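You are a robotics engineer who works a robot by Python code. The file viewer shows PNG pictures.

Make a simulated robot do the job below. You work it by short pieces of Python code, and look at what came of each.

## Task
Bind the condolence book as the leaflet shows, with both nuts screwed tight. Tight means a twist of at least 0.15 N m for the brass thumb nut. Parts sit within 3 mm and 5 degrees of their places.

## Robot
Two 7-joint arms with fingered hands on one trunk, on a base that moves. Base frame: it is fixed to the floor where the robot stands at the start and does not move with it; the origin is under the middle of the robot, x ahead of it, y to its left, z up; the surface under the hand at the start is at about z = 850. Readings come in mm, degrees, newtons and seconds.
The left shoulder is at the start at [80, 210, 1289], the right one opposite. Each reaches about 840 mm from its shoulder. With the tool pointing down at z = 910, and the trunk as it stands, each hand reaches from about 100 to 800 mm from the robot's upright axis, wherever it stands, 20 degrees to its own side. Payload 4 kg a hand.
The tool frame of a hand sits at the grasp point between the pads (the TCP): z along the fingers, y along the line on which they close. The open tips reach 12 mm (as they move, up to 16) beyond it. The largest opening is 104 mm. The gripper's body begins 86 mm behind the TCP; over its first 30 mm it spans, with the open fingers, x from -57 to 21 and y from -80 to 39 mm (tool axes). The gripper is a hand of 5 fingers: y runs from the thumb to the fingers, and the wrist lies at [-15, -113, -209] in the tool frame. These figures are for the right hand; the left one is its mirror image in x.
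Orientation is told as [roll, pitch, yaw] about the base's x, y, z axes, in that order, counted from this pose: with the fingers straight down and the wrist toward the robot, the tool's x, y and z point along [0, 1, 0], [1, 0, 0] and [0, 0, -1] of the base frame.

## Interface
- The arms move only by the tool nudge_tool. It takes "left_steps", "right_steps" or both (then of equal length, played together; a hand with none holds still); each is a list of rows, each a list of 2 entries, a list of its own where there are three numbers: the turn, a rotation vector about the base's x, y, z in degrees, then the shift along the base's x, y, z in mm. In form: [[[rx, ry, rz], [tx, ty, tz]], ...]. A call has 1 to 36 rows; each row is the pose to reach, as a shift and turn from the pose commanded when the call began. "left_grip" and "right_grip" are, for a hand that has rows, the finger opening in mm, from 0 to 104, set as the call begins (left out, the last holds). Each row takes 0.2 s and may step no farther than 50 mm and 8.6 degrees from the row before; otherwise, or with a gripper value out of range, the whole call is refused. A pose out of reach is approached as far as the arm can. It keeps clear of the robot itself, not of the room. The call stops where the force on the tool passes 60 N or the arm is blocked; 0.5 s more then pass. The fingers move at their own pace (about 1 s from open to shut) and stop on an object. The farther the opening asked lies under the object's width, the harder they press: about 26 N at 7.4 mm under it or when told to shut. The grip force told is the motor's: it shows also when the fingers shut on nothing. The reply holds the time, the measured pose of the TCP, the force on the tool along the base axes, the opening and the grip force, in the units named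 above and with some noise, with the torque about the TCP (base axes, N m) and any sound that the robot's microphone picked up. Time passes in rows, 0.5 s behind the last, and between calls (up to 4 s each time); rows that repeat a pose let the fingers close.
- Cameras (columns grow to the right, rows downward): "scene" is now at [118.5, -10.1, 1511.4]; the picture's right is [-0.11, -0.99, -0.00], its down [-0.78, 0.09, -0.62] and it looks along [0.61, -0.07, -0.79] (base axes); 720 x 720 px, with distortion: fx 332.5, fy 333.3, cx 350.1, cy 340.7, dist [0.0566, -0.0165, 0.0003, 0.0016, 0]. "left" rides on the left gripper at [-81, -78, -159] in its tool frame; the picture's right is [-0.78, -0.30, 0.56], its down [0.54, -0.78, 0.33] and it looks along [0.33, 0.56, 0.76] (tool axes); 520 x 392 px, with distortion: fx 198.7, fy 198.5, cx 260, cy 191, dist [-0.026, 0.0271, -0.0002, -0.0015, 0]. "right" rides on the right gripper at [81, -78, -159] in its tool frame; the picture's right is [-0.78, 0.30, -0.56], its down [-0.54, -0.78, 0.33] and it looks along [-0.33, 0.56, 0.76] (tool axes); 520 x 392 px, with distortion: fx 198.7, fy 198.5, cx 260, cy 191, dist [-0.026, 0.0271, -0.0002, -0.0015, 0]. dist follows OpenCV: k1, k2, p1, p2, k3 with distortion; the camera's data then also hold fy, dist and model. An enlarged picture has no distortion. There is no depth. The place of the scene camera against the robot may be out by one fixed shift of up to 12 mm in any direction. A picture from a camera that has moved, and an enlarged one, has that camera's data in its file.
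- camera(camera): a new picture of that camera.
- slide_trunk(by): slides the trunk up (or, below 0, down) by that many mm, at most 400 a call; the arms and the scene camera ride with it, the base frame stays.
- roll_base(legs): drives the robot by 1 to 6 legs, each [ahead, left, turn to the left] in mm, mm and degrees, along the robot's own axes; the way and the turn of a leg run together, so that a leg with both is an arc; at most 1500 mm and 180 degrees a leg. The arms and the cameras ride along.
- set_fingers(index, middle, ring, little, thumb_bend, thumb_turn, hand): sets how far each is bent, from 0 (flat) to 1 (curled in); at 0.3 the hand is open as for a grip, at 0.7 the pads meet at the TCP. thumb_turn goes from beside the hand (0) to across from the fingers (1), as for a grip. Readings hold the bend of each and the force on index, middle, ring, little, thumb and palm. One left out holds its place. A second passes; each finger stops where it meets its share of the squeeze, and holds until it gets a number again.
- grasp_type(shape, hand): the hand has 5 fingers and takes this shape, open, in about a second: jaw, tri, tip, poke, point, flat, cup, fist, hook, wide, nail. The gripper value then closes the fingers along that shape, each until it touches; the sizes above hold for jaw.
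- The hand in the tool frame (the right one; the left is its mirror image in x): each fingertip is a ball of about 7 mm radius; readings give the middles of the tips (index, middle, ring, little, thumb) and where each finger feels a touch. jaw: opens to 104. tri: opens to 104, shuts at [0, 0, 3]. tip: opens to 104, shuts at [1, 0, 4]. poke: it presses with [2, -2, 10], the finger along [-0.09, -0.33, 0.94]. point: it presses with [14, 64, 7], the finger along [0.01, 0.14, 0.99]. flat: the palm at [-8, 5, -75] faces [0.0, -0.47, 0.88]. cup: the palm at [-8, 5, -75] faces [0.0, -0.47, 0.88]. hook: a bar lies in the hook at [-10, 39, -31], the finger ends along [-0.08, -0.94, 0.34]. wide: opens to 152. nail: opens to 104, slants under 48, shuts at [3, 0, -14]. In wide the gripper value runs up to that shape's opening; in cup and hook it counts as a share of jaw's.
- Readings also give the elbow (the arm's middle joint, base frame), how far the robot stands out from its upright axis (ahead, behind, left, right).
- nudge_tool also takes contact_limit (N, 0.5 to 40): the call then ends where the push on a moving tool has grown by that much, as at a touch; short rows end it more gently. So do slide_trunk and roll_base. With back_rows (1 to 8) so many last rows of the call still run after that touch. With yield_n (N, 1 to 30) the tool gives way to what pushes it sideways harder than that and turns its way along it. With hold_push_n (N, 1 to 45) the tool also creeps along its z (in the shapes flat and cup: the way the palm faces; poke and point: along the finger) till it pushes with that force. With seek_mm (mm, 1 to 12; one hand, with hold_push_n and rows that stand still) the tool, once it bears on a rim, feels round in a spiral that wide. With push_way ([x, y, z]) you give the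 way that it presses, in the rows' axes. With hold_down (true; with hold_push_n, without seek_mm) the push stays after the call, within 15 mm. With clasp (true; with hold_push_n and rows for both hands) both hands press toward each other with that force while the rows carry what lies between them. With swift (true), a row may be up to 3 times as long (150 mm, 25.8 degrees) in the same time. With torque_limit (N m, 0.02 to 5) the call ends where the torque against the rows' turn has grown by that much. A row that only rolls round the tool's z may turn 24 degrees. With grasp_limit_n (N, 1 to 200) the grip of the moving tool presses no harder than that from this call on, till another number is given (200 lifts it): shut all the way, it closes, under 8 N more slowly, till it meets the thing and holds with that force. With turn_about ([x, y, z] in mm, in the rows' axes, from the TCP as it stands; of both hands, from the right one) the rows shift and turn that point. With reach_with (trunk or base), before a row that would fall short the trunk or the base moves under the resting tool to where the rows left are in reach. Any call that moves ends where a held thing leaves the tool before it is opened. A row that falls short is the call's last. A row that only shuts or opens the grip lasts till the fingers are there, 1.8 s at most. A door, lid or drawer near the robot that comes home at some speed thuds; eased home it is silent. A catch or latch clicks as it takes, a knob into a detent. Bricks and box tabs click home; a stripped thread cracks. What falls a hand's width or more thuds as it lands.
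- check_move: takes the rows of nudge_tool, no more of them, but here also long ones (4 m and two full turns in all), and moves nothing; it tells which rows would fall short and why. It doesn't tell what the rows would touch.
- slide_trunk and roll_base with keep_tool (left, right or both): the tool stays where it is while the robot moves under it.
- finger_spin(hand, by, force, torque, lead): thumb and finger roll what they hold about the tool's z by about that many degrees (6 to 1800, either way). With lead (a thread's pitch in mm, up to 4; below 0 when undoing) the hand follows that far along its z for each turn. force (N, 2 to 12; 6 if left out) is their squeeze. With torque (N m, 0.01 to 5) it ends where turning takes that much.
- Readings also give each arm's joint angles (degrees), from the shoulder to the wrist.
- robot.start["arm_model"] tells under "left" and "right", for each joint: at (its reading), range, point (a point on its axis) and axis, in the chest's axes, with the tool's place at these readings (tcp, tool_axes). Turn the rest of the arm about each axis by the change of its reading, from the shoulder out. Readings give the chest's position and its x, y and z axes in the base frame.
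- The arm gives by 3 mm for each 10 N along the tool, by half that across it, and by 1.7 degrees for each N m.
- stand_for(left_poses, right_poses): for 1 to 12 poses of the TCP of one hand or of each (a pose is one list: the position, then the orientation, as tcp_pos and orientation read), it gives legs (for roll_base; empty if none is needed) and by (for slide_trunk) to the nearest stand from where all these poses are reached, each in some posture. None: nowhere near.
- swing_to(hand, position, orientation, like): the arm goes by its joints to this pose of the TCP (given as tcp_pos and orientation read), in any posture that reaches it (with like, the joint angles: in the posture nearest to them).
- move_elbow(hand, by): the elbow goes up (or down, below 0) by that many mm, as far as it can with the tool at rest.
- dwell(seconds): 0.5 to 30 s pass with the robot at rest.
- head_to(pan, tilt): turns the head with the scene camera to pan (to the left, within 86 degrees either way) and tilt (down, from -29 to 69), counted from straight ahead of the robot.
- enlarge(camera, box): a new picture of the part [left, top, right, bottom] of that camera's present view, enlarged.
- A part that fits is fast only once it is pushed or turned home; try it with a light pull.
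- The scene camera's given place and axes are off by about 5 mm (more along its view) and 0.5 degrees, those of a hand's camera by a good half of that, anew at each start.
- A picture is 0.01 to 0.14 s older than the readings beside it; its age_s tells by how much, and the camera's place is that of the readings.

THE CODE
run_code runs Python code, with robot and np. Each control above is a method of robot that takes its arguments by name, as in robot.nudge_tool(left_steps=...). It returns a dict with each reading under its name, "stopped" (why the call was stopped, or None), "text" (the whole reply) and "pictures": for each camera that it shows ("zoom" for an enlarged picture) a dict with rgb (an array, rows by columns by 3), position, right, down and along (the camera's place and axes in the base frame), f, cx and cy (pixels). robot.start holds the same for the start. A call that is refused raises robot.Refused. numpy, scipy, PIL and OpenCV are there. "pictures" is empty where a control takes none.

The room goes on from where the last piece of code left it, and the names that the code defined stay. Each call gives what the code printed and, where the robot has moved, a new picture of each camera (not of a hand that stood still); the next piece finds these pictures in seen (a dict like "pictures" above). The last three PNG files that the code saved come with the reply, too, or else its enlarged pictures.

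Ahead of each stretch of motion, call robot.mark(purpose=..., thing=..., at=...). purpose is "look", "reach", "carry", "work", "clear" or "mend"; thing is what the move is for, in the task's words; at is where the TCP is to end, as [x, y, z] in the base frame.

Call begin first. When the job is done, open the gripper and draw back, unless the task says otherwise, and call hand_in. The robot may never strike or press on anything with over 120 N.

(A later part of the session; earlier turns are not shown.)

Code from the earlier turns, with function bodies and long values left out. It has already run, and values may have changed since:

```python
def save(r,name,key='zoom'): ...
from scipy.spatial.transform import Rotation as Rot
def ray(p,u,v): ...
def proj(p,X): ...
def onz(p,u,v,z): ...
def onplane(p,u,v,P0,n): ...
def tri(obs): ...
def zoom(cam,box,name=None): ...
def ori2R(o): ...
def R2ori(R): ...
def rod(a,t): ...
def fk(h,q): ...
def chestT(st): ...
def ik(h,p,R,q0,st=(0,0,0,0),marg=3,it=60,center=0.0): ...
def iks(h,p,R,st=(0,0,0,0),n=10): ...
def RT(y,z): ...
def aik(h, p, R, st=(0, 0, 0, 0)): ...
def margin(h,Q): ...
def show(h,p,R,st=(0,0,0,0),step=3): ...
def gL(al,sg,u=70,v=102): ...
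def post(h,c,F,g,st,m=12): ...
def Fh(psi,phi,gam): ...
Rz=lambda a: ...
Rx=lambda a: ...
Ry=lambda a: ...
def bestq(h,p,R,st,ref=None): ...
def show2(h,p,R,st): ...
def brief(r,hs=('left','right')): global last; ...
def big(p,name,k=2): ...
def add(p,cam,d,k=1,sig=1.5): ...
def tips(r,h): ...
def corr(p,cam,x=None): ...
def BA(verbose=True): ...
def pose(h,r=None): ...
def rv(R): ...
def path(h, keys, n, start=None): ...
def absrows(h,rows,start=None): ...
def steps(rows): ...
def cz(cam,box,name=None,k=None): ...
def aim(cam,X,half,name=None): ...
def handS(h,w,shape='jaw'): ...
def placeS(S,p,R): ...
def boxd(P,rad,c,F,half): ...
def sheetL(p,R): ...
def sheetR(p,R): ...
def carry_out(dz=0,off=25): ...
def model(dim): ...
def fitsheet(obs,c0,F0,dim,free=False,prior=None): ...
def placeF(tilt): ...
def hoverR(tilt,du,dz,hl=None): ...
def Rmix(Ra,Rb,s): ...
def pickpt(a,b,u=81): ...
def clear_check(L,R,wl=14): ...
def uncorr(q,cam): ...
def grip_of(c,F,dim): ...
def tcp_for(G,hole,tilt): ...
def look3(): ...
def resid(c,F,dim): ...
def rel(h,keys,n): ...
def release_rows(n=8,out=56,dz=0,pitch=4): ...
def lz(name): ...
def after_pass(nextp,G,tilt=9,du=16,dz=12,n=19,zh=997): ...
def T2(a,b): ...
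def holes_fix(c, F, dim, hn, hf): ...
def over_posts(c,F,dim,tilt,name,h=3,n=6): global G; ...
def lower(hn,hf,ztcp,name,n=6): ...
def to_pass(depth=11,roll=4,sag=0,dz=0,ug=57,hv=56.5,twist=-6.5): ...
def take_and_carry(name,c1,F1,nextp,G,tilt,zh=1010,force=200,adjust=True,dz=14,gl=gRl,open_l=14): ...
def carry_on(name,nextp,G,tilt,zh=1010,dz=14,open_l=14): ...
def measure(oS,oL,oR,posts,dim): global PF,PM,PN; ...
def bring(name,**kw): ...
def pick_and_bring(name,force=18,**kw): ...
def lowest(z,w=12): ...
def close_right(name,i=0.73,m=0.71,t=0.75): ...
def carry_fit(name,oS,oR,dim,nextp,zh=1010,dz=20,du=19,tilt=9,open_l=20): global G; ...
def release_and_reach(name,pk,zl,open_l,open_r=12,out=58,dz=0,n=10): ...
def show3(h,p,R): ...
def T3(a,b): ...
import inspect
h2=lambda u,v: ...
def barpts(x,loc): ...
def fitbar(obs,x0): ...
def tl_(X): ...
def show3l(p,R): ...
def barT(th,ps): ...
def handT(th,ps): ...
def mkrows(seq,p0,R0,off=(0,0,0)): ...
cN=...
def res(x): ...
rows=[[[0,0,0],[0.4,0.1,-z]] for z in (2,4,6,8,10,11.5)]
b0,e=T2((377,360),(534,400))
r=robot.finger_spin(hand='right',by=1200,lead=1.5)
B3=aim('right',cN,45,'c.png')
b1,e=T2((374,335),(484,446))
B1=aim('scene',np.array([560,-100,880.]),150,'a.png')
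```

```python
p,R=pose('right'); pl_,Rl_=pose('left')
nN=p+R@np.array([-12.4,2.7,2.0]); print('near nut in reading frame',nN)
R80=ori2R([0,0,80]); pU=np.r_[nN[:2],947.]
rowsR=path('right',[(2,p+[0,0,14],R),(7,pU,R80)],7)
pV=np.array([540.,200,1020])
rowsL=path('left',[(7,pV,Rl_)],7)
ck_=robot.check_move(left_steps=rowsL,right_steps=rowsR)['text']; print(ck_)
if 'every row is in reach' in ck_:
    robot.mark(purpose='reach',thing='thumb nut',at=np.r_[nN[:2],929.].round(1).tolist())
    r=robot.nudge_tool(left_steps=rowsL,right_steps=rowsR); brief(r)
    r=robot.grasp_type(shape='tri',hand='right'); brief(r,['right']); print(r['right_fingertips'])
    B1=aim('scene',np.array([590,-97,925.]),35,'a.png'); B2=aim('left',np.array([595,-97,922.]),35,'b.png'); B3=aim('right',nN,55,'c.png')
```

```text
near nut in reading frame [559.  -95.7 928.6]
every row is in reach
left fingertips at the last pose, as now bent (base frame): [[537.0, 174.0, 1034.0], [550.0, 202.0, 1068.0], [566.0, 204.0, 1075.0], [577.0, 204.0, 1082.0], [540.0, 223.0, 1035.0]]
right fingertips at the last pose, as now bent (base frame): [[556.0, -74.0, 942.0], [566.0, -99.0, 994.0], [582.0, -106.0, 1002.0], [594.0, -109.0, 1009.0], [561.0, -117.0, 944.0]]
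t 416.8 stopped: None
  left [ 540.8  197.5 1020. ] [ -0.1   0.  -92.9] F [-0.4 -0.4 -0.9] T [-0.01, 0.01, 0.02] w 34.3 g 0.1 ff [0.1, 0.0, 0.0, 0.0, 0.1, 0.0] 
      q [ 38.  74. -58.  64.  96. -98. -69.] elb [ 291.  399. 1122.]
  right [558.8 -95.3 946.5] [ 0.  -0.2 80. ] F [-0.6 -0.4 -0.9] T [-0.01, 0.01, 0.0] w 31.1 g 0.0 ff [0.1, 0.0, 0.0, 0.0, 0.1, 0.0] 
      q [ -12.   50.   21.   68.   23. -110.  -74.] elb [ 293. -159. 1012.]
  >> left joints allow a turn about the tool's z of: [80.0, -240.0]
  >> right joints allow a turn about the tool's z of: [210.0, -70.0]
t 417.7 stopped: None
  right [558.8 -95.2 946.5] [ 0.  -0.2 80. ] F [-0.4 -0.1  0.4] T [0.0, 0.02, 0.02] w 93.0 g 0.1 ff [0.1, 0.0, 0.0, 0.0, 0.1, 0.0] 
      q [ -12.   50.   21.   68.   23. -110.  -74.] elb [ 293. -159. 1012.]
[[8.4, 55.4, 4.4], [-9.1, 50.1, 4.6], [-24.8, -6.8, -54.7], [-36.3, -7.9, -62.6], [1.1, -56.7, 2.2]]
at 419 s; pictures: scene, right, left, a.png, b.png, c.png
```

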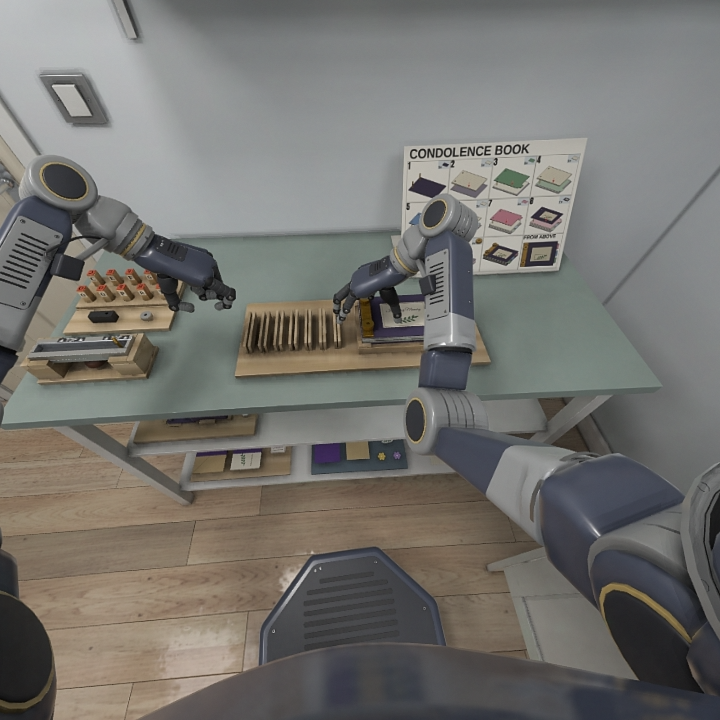

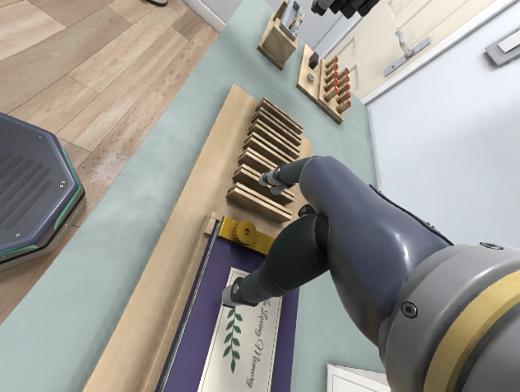

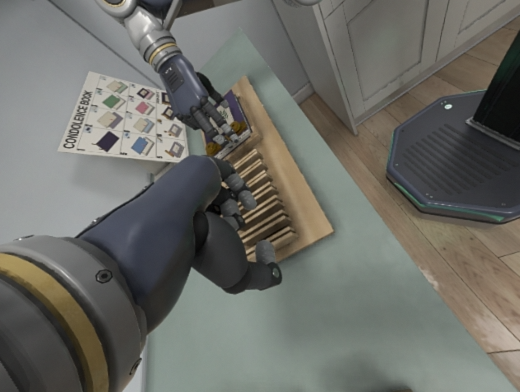

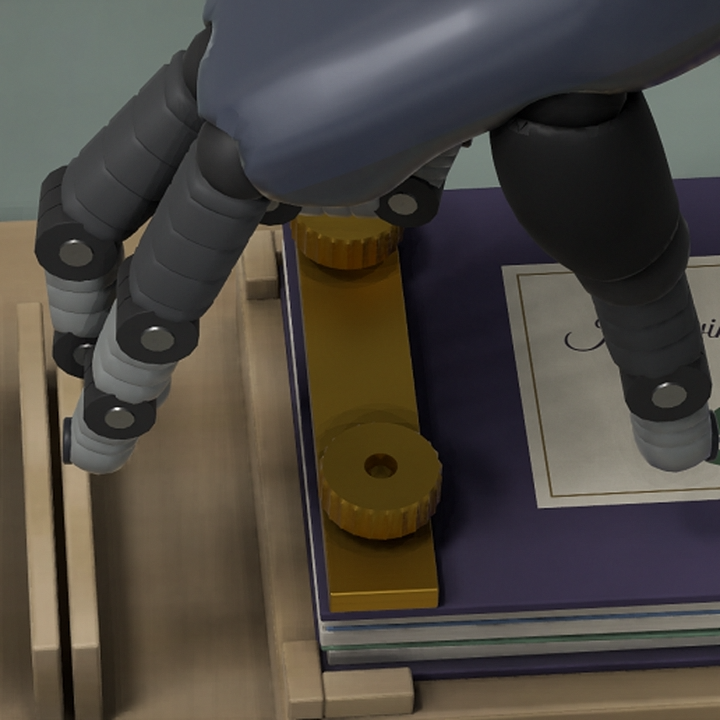

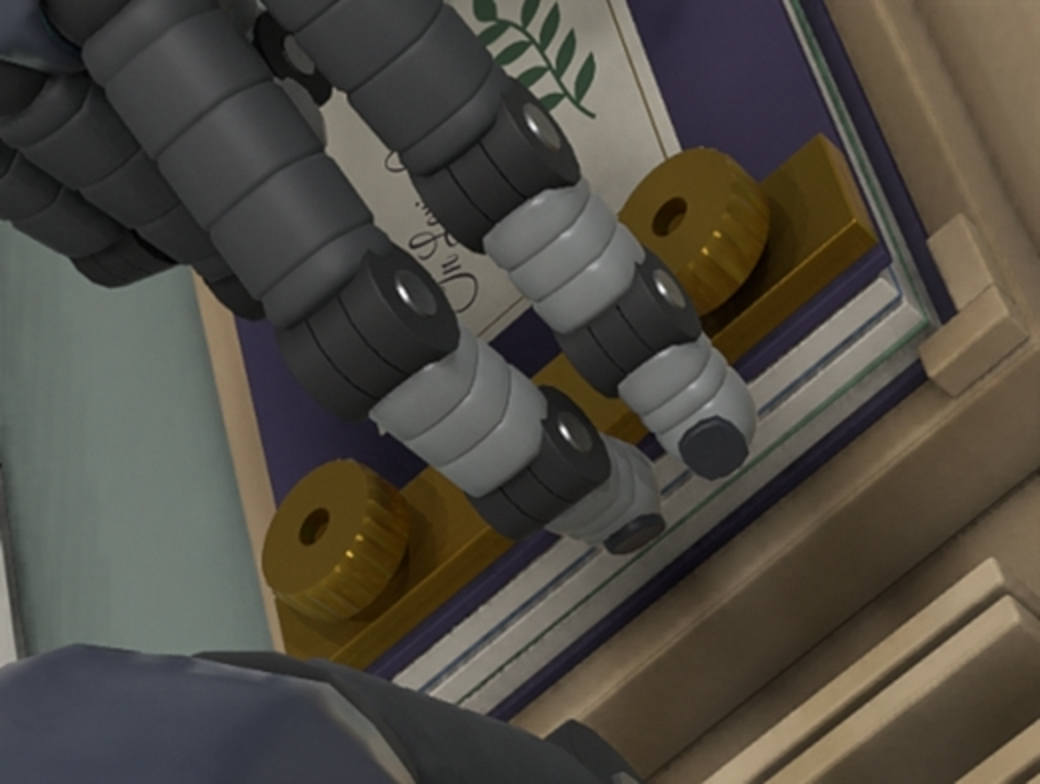

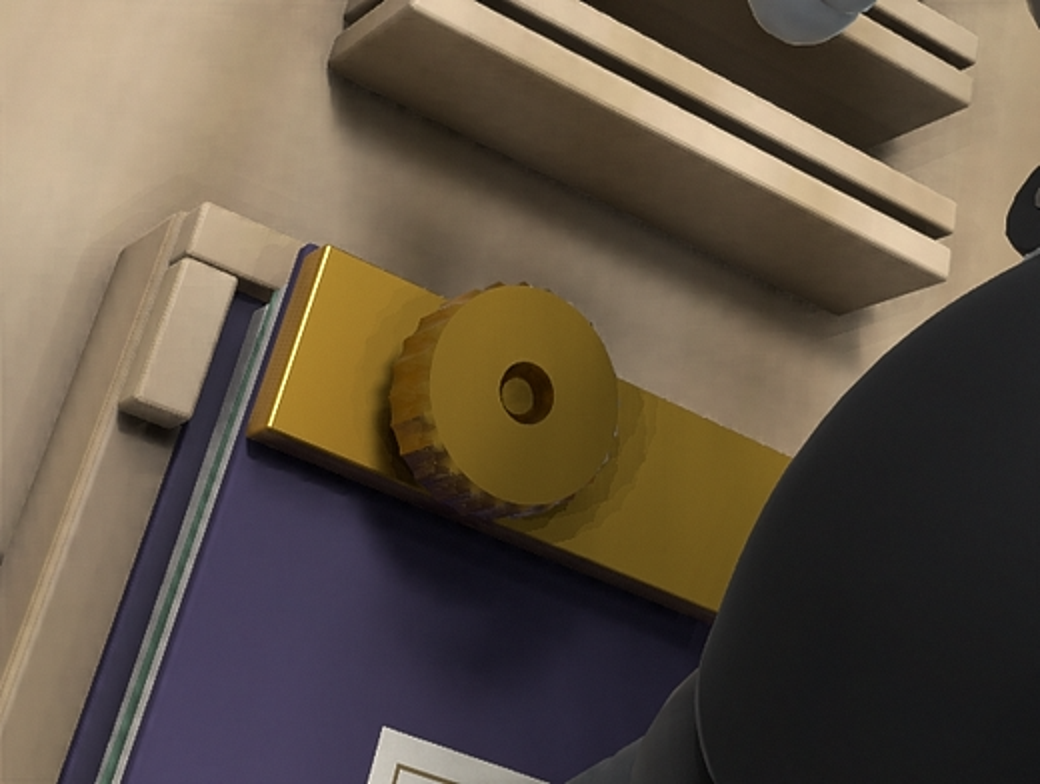

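```python
p,R=pose('right')
for z in (927,928.5,930): print(z,tl_(onz(B3,*h2(526,393),z)),np.linalg.norm(onz(B3,*h2(512,286),z)-onz(B3,*h2(540,504),z)).round(1))
print(tri([(B1,380,465),(B3,*h2(526,393))]), T2((380,465),(671,216)))
c=onz(B3,*h2(526,393),928.8); d=c-R@np.array([0,0.5,0])-p; d[2]=929.2-p[2]; print(d)
rows=[[[0,0,0],(d*[g,g,f]).round(2).tolist()] for g,f in ((.7,.05),(1,.25),(1,.6),(1,.9),(1,1))]
r=robot.nudge_tool(right_steps=rows,right_grip=38,contact_limit=4); brief(r,['right'])
print(r['right_fingertips'])
p,R=pose('right'); B3=aim('right',p,45,'c.png'); B1=aim('scene',p,22,'a.png')
print((proj(B3,[p+R@np.array([0,0.5,0.3])])*2).round())
```

```text
927 [-0.8  0.3 19.5] 23.8
928.5 [-0.1 -0.3 18. ] 23.6
930 [ 0.5 -1.  16.5] 23.4
(array([558.5, -95.8, 929.1]), [0.1, 0.1]) (array([557.9, -95.7, 929.4]), [0.1, 0.1])
[ -0.1  -0.9 -17.3]
t 422.2 stopped: None
  right [559.1 -95.2 929. ] [ 0.  -0.2 79.9] F [0.6 0.3 0. ] T [0.01, -0.03, 0.03] w 38.6 g 0.1 ff [0.0, 0.1, 0.1, 0.0, 0.0, 0.0] 
      q [ -11.   48.   21.   68.   23. -108.  -75.] elb [ 286. -161. 1006.]
  >> right joints allow a turn about the tool's z of: [210.0, -80.0]
[[8.7, 25.4, 3.5], [-8.4, 24.6, 3.7], [-25.8, -6.7, -55.7], [-36.3, -7.9, -62.6], [0.0, -26.0, 2.7]]
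[[522. 396.]]
at 422 s; pictures: scene, right, c.png, a.png
```

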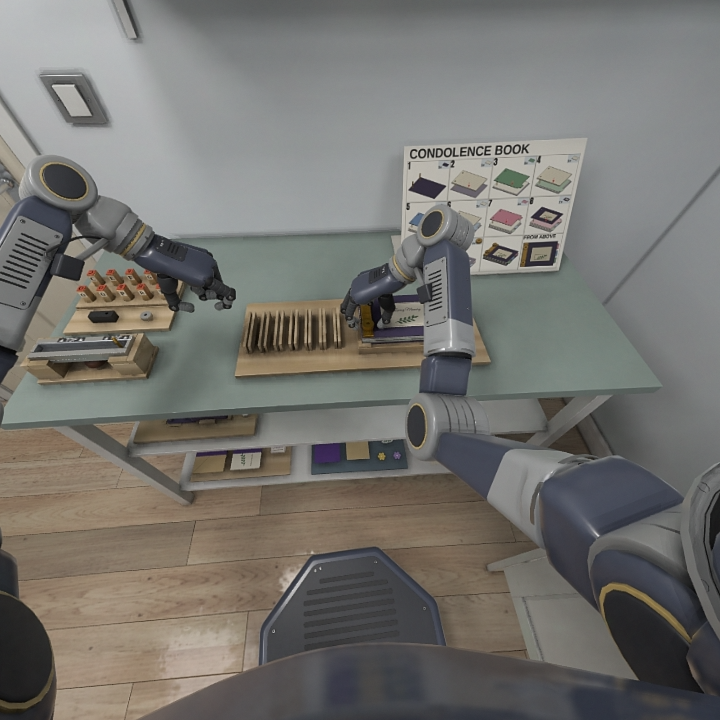

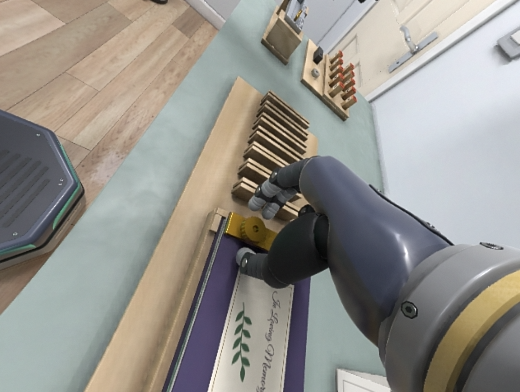

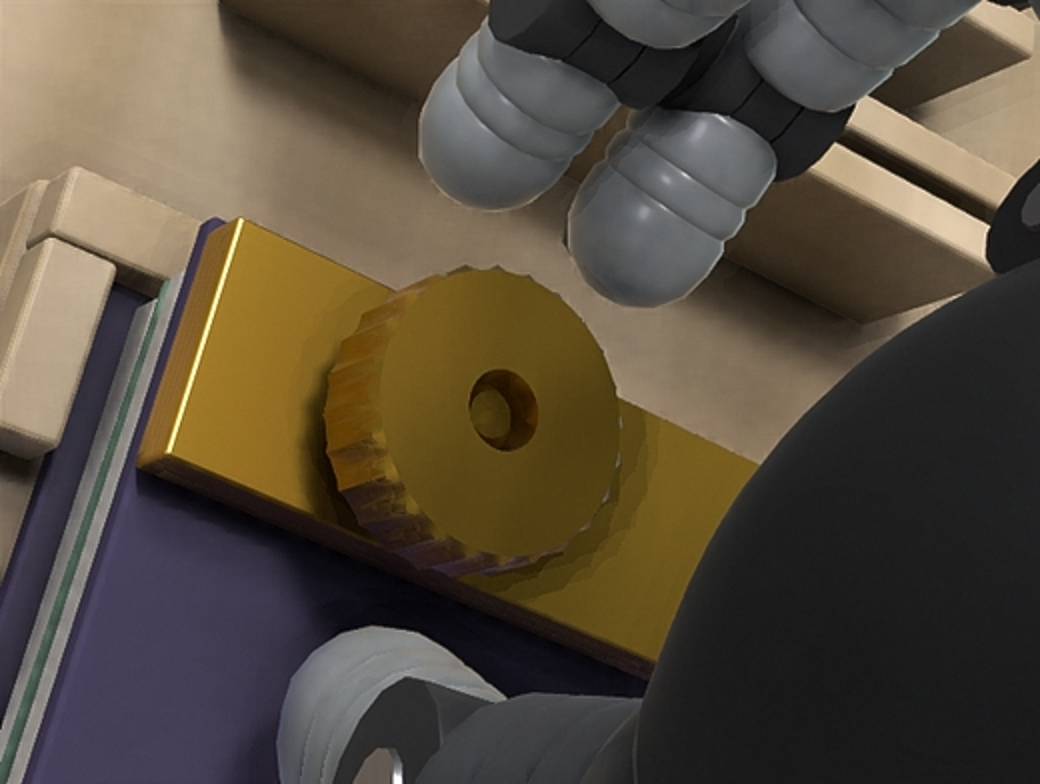

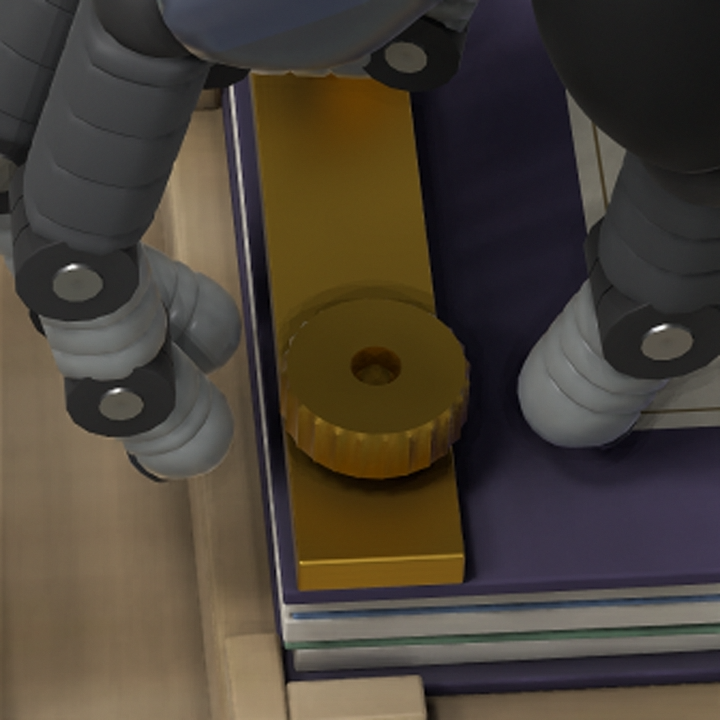

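```python
robot.mark(purpose='reach',thing='thumb nut',at=[557.8,-97.1,929])
r=robot.nudge_tool(right_steps=[[[0,0,0],[-1.2,-1.9,0]]]*5,right_grip=0,grasp_limit_n=20); brief(r,['right'])
print(r['right_fingertips']); print([l for l in r['text'].split('\n') if 'right_touch' in l or 'mean' in l])
p,R=pose('right'); B3=aim('right',p,45,'c.png'); B1=aim('scene',np.array([558,-96,929.]),22,'a.png')
```

```text
t 423.7 stopped: None
  right [557.2 -98.  927.3] [ 0.  -0.2 80. ] F [-0.5  0.1 -0.4] T [0.0, 0.0, -0.02] w 20.4 g 20.7 ff [8.2, 6.9, 0.1, 0.0, 15.1, 0.0] 
      q [ -11.   48.   21.   68.   23. -108.  -75.] elb [ 284. -162. 1005.]
  >> right joints allow a turn about the tool's z of: [210.0, -80.0]
[[8.8, 17.0, 4.7], [-8.6, 16.0, 3.1], [-25.6, -6.5, -57.8], [-35.9, -8.1, -64.2], [0.3, -15.0, 1.3]]
['left_mean force: [-0.28, 0.2, -0.02]', 'right_mean force: [0.0, 0.39, 0.45]', 'right_touch: [[7.0, 12.5, 3.8], [-6.8, 11.8, 2.9], -, -, [-0.2, -10.1, 1.5]]']
at 424 s; pictures: scene, right, c.png, a.png
```

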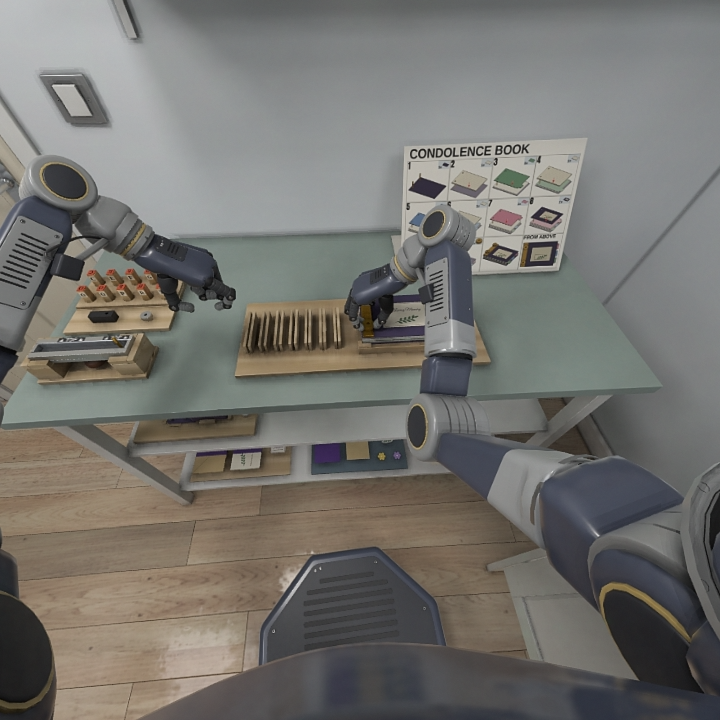

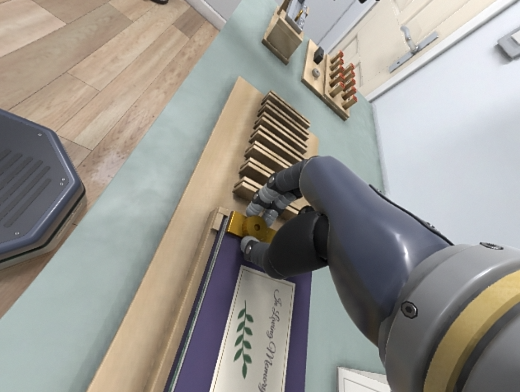

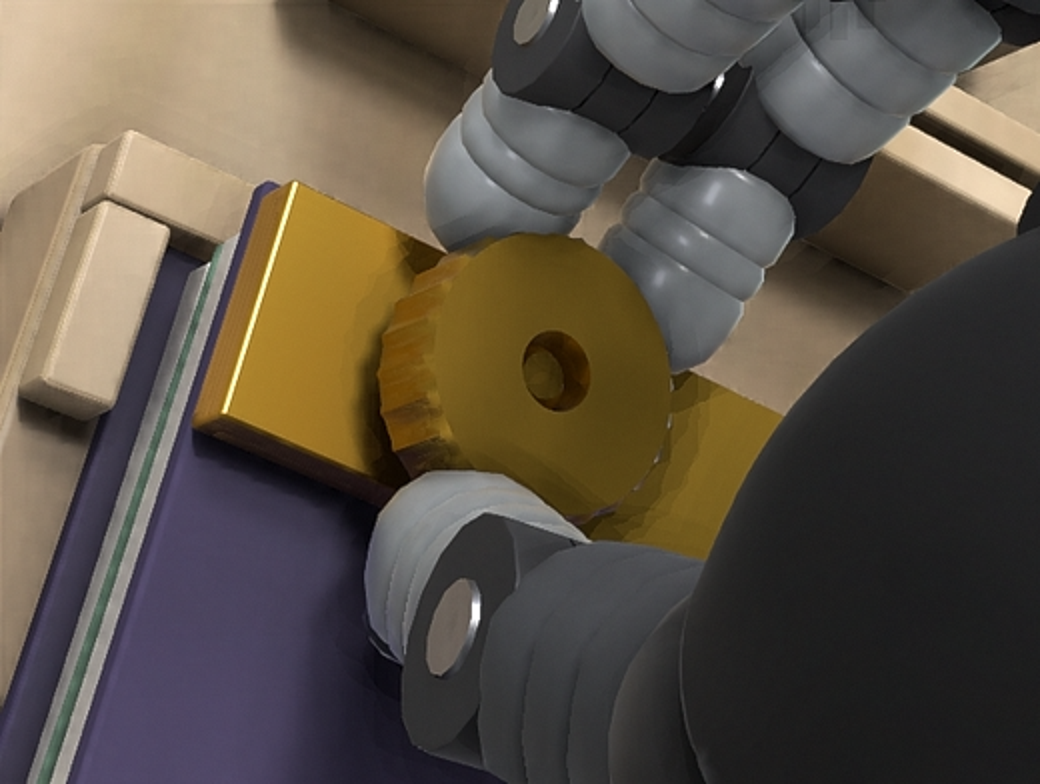

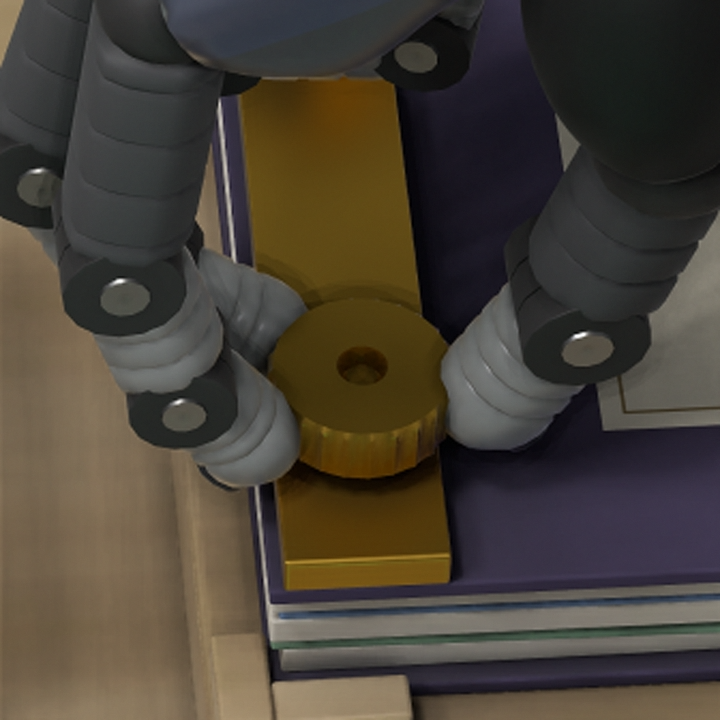

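```python
p,R=pose('right'); ax=(R@np.array([0.2,2.0,0])).round(2).tolist()
rows=[[[0,0,-4.0*k],[0,0,round(-1.5*4*k/360,2)]] for k in range(1,31)]
print(robot.check_move(right_steps=rows)['text'])
robot.mark(purpose='work',thing='thumb nut',at=[557.5,-96.5,927])
r=robot.nudge_tool(right_steps=rows,turn_about=ax,torque_limit=0.25); brief(r,['right'])
print(r['right_fingertips']); print([l for l in r['text'].split('\n') if 'right_touch' in l or 'mean' in l])
p,R=pose('right'); B3=aim('right',p,45,'c.png'); B1=aim('scene',np.array([558,-96,929.]),22,'a.png')
```

```text
every row is in reach
right fingertips at the last pose, as now bent (base frame): [[577.0, -102.0, 924.0], [564.0, -115.0, 925.0], [536.0, -112.0, 986.0], [528.0, -120.0, 992.0], [546.0, -88.0, 926.0]]
t 429.4 stopped: stopped in row 19 (right hand): the held thing left the tool; the commanded pose is now the measured one
  right [558.7 -93.9 930. ] [-0.1 -0.4 13.1] F [ 4.9  1.7 -1.5] T [0.04, -0.01, 0.05] w 4.0 g 20.2 ff [0.0, 5.7, 0.1, 0.1, 0.0, 0.0] 
      q [-30.  33.  25.  94.  -8. -86. -11.] elb [ 206. -130.  956.]
  >> right joints allow a turn about the tool's z of: [150.0, -150.0]
  >> stopped in row 19 (right hand): the held thing left the tool; the commanded pose is now the measured one
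[[6.5, 7.4, 3.6], [-9.6, 4.6, 2.0], [-25.7, -3.6, -64.7], [-36.4, -4.7, -69.8], [9.7, 4.5, -1.6]]
['right_touch: [-, [-10.6, -0.4, 1.5], -, -, -]']
at 429 s; pictures: scene, right, c.png, a.png
```

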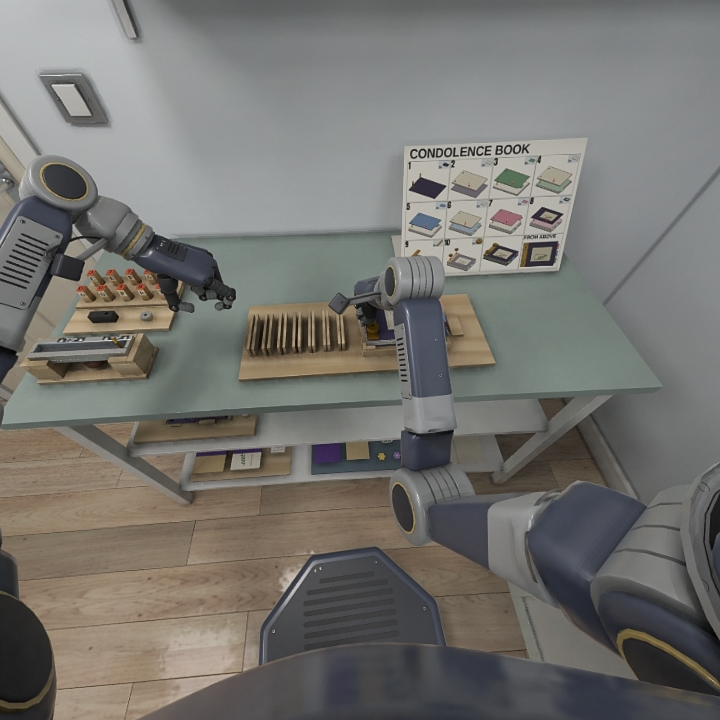

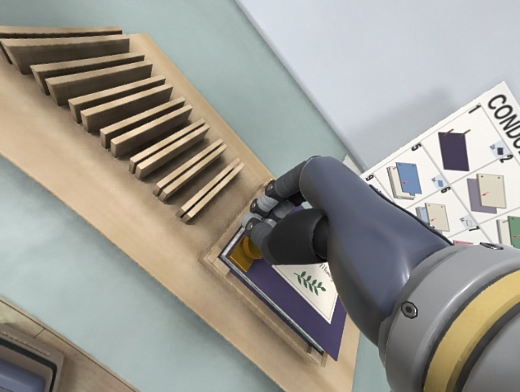

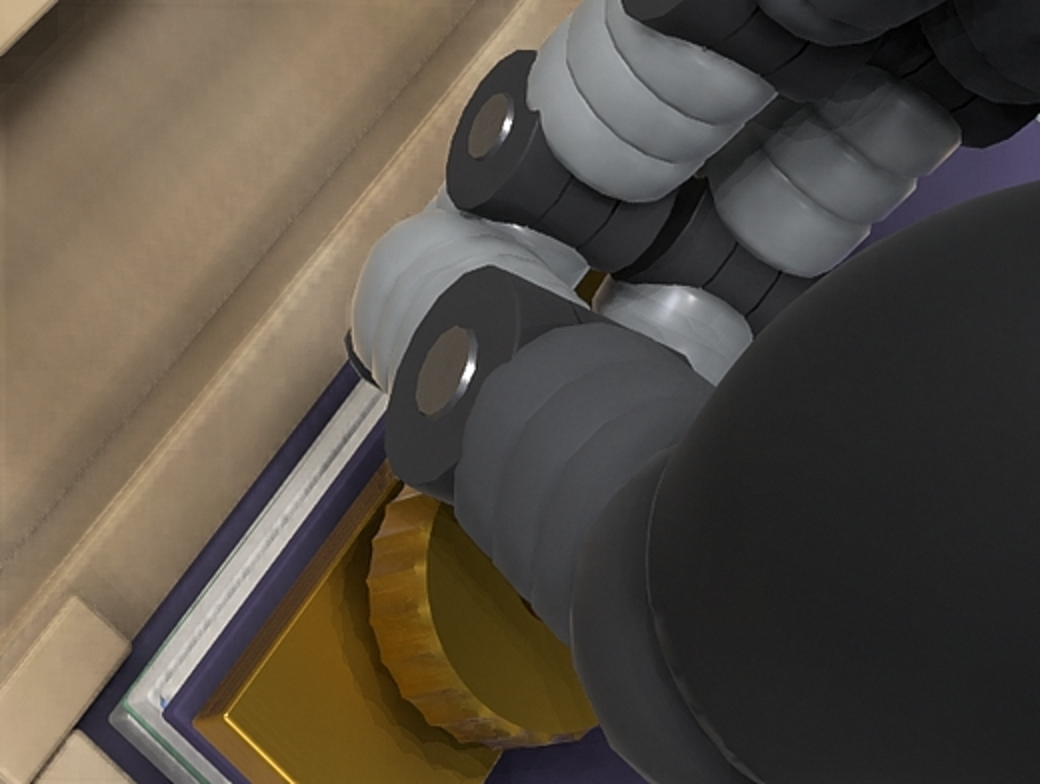

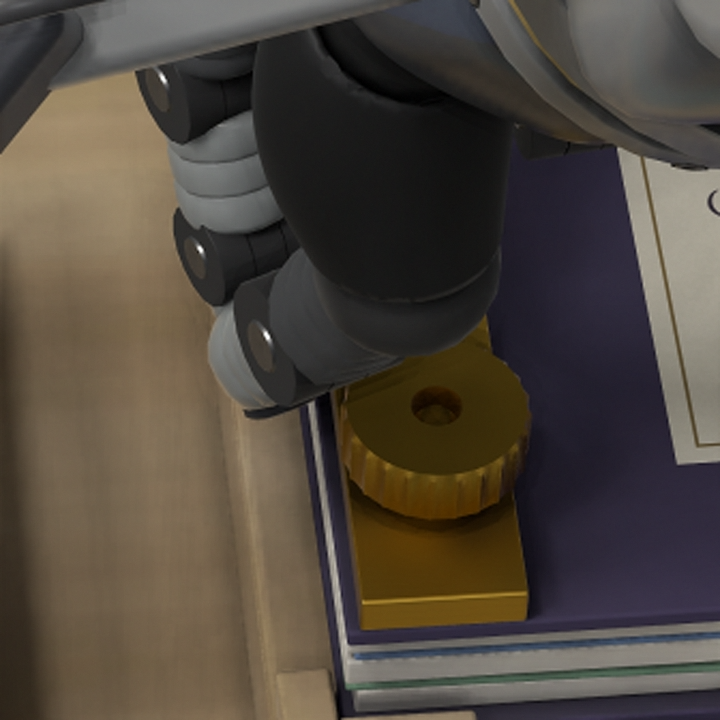

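```python
nc=onz(B1,437,405,929.1); print('near nut',nc,tl_(nc))
p,R=pose('right')
robot.mark(purpose='mend',thing='thumb nut',at=(p+[3,1,17]).round(1).tolist())
r=robot.nudge_tool(right_steps=[[[0,0,0],[3,1,5]],[[0,0,0],[3,1,17]]]); brief(r,['right'])
p,R=pose('right')
def Rtw(yaw,tilt=3.0):
    Rr_=ori2R([0,0,yaw]); return Rot.from_rotvec(-np.radians(tilt)*Rr_[:,0]).as_matrix()@Rr_
Rg=Rtw(85); print('thumb,finger heights',(Rg@[0,-15,1.5])[2],(Rg@[0,16,3.7])[2])
pU=np.r_[nc[:2]+[0.3,-1.0],944.]
rows=path('right',[(12,pU,Rg)],12)
dd=np.linalg.norm(np.diff(np.array([[0,0,0]]+[x[0] for x in rows]),axis=0),axis=1); print(dd.round(1))
print(robot.check_move(right_steps=rows)['text'])
```

```text
near nut [ 550.7 -104.6  929.1] [ -8.6 -10.3   0.8]
t 430.4 stopped: None
  right [559.8 -94.2 946.9] [-0.2 -0.3 13.1] F [-0.6  1.1 -0.2] T [0.0, -0.01, -0.06] w 0.5 g 20.3 ff [0.0, 0.1, 0.1, 0.0, 0.0, 0.0] 
      q [-29.  36.  24.  94.  -9. -89. -12.] elb [ 215. -123.  966.]
  >> right joints allow a turn about the tool's z of: [140.0, -140.0]
thumb,finger heights -2.2829836457760178 -2.857553978704822
[1.4 3.9 5.9 7.4 8.4 8.9 8.9 8.4 7.4 5.9 3.9 1.4]
every row is in reach
right fingertips at the last pose, as now bent (base frame): [[545.0, -97.0, 939.0], [562.0, -111.0, 945.0], [576.0, -116.0, 1008.0], [588.0, -118.0, 1013.0], [542.0, -100.0, 945.0]]
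at 430 s; pictures: scene, right
```

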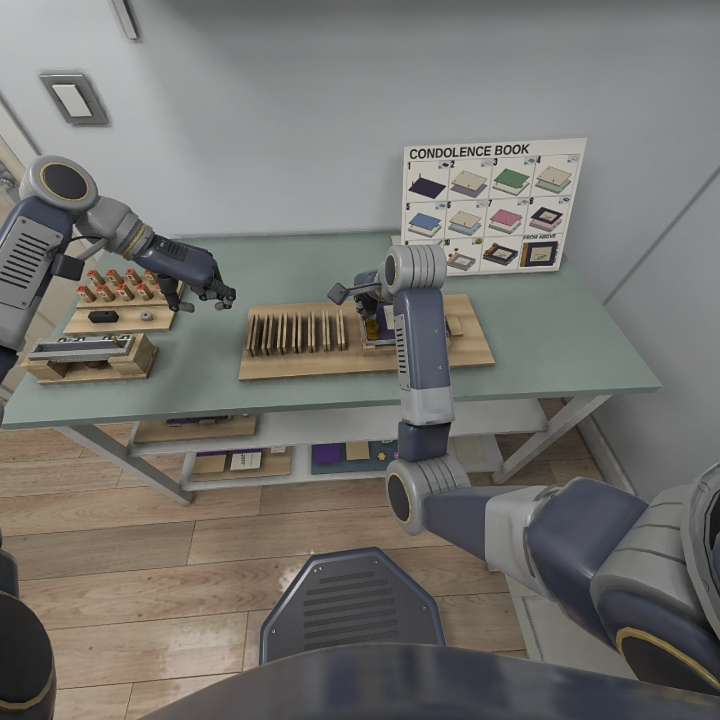

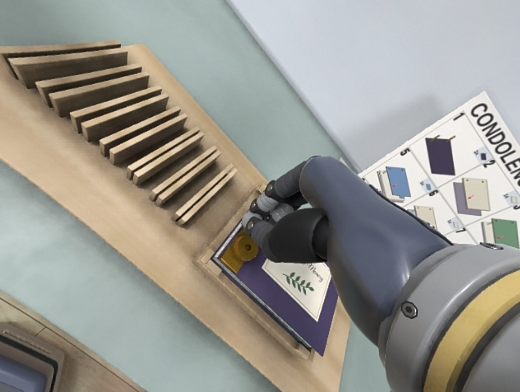

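```python
pG=np.array([549.9,-106.2,927.3])
rows=path('right',[(11,pG+[0,0,13],Rmix(R,Rg,.96)),(14,pG,Rg)],14)
dd=np.linalg.norm(np.diff(np.array([[0,0,0]]+[x[0] for x in rows]),axis=0),axis=1); print(dd.round(1))
if dd.max()>8.5:
    rows=path('right',[(12,pG+[0,0,13],Rmix(R,Rg,.95)),(15,pG,Rg)],15)
    dd=np.linalg.norm(np.diff(np.array([[0,0,0]]+[x[0] for x in rows]),axis=0),axis=1); print(dd.round(1))
robot.mark(purpose='reach',thing='thumb nut',at=pG.tolist())
r=robot.nudge_tool(right_steps=rows,right_grip=38); brief(r,['right'])
print(r['right_fingertips'])
p,R=pose('right'); B3=aim('right',p,45,'c.png'); B1=aim('scene',np.array([551,-104,929.]),22,'a.png'); B2=aim('left',np.array([580,-106,922.]),35,'b.png')
print((proj(B3,[p+R@np.array([0,1.5,-1.5])])*2).round())
```

```text
[1.5 4.1 6.2 7.7 8.6 9.  8.9 8.2 7.  5.2 2.8 1.4 1.1 0.4]
[1.2 3.4 5.1 6.5 7.4 8.  8.1 7.9 7.2 6.1 4.7 2.8 1.7 1.3 0.5]
t 433.7 stopped: None
  right [ 550.  -106.9  926.4] [ 0.4 -2.9 84.9] F [-0.2 -0.7 -0.8] T [-0.03, 0.0, -0.01] w 37.9 g 0.1 ff [0.0, 0.0, 0.0, 0.0, 0.1, 0.1] 
      q [  -9.   48.   21.   66.   27. -111.  -80.] elb [ 284. -172. 1001.]
  >> right joints allow a turn about the tool's z of: [250.0, -80.0]
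[[8.6, 26.0, 4.7], [-9.6, 26.0, 4.8], [-25.7, -6.6, -56.0], [-35.5, -7.5, -61.9], [0.8, -27.2, 2.8]]
[[541. 372.]]
at 434 s; pictures: scene, right, c.png, a.png, b.png
```

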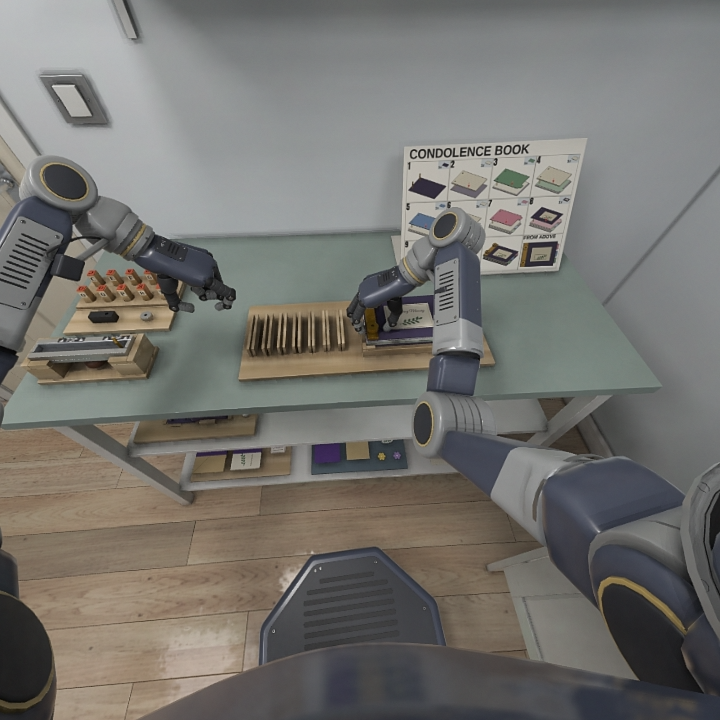

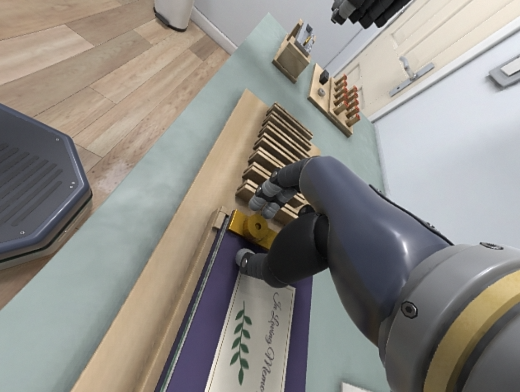

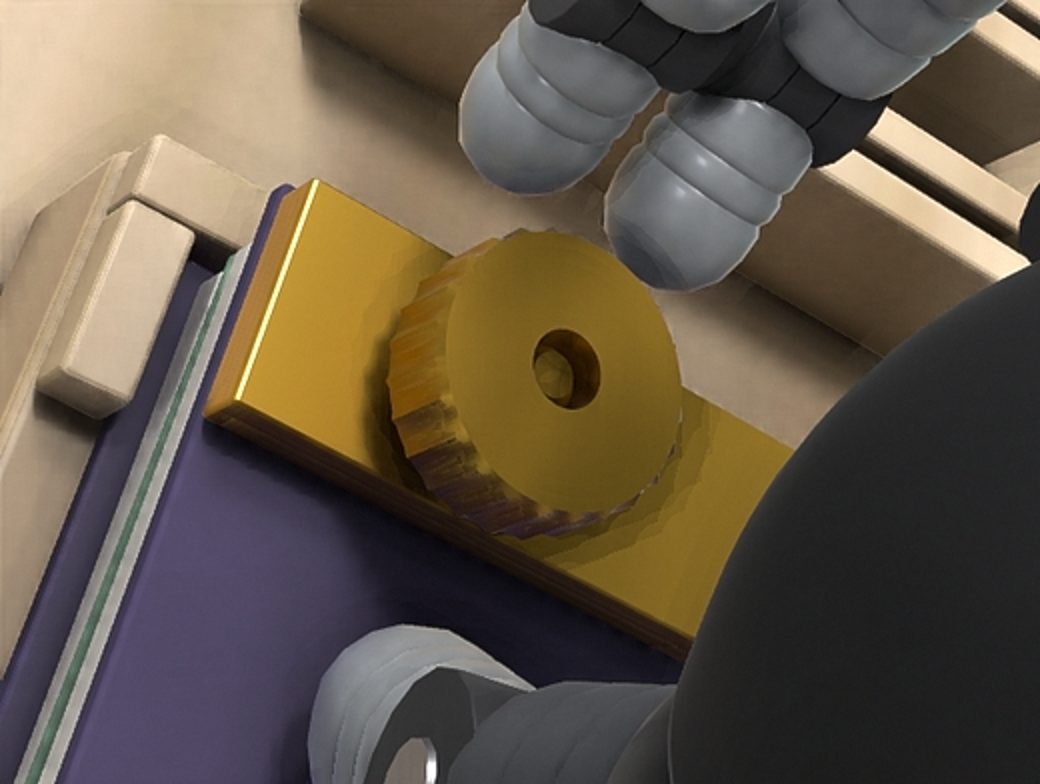

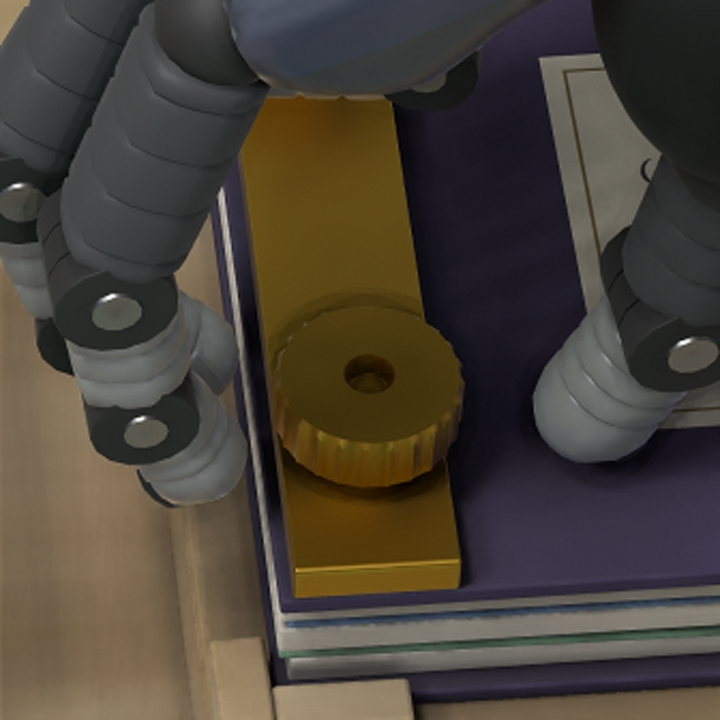

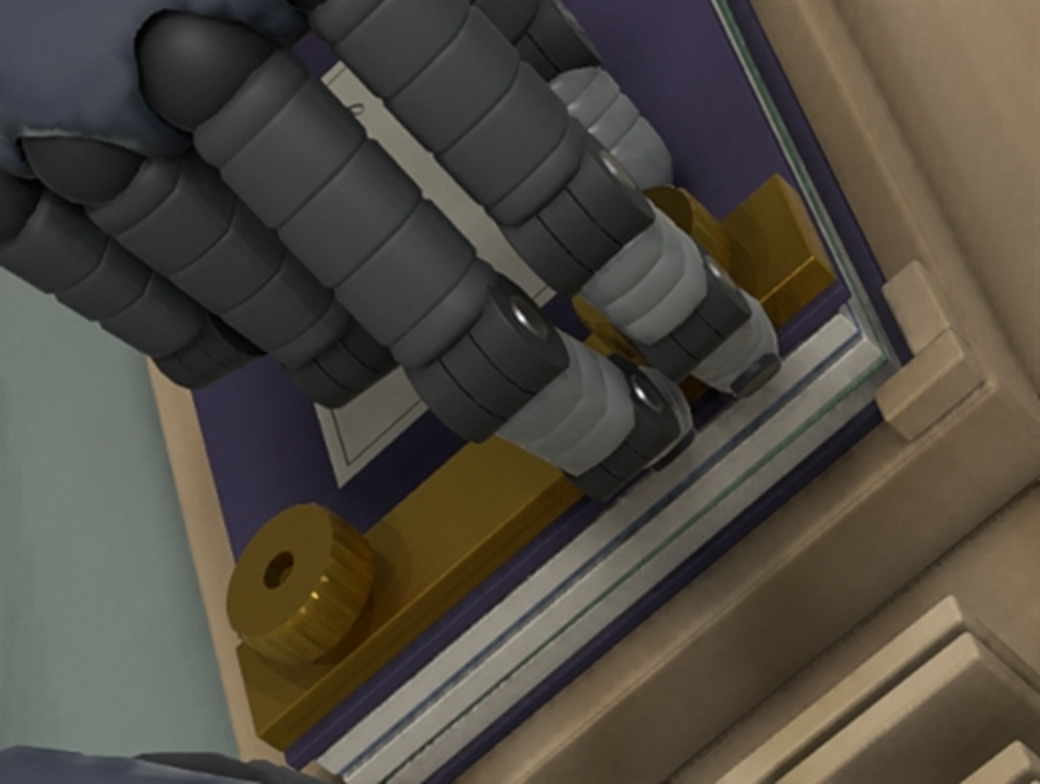

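```python
def show(r):
    print('tips',[r['right_fingertips'][i] for i in (0,1,4)],[l for l in r['text'].split('\n') if 'right_touch' in l or 'right_mean' in l])
r=robot.nudge_tool(right_steps=[[[0,0,0],[0.7,0,0.6]]]*5,right_grip=0,grasp_limit_n=200); brief(r,['right']); show(r)
p,R=pose('right'); ax=(R@np.array([0.2,2.0,0])).round(2).tolist()
robot.mark(purpose='work',thing='thumb nut',at=p.round(1).tolist())
rows=[[[0,0,-3.0*k],[0,0,0]] for k in range(1,6)]
if min(r['right_finger forces'][i] for i in (0,1,4))>3:
    r=robot.nudge_tool(right_steps=rows,turn_about=ax,torque_limit=0.18); brief(r,['right']); show(r)
p,R=pose('right'); B3=aim('right',p,45,'c.png'); B1=aim('scene',np.array([551,-104,929.]),22,'a.png')
```

```text
t 436.2 stopped: None
  right [ 550.6 -105.3  925.7] [ 0.3 -3.2 85.1] F [ 1.   1.8 -1.2] T [0.12, -0.02, 0.15] w 16.6 g 26.0 ff [11.5, 14.2, 0.0, 0.0, 22.8, 0.0] 
      q [  -9.   48.   21.   66.   27. -110.  -81.] elb [ 288. -172. 1005.]
  >> right joints allow a turn about the tool's z of: [240.0, -70.0]
tips [[8.2, 16.7, 4.2], [-11.0, 14.4, 4.0], [-1.6, -15.3, 1.3]] ['right_mean force: [1.79, 0.85, 0.16]', 'right_touch: [[6.6, 12.7, 3.0], [-11.9, 12.4, 8.7], -, -, [-0.3, -9.5, 2.4]]']
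t 438.1 stopped: stopped in row 5 (right hand): the torque grew by the amount asked; the commanded pose is now the measured one
  right [ 549.9 -105.3  927.1] [ 0.5 -3.4 74.6] F [-1.8  2.1  0.9] T [0.11, -0.03, 0.29] w 15.8 g 25.8 ff [10.0, 15.4, 0.1, 0.1, 21.7, 0.1] 
      q [ -11.   44.   23.   73.   26. -107.  -72.] elb [ 270. -165.  990.]
  >> right joints allow a turn about the tool's z of: [240.0, -90.0]
  >> stopped in row 5 (right hand): the torque grew by the amount asked; the commanded pose is now the measured one
tips [[8.7, 15.1, 2.4], [-10.7, 17.4, 4.4], [0.0, -14.7, 1.7]] ['right_touch: [[6.2, 11.3, 3.1], [-14.2, 14.0, 11.6], -, -, [0.0, -10.7, 3.0]]']
at 438 s; pictures: scene, right, c.png, a.png
```

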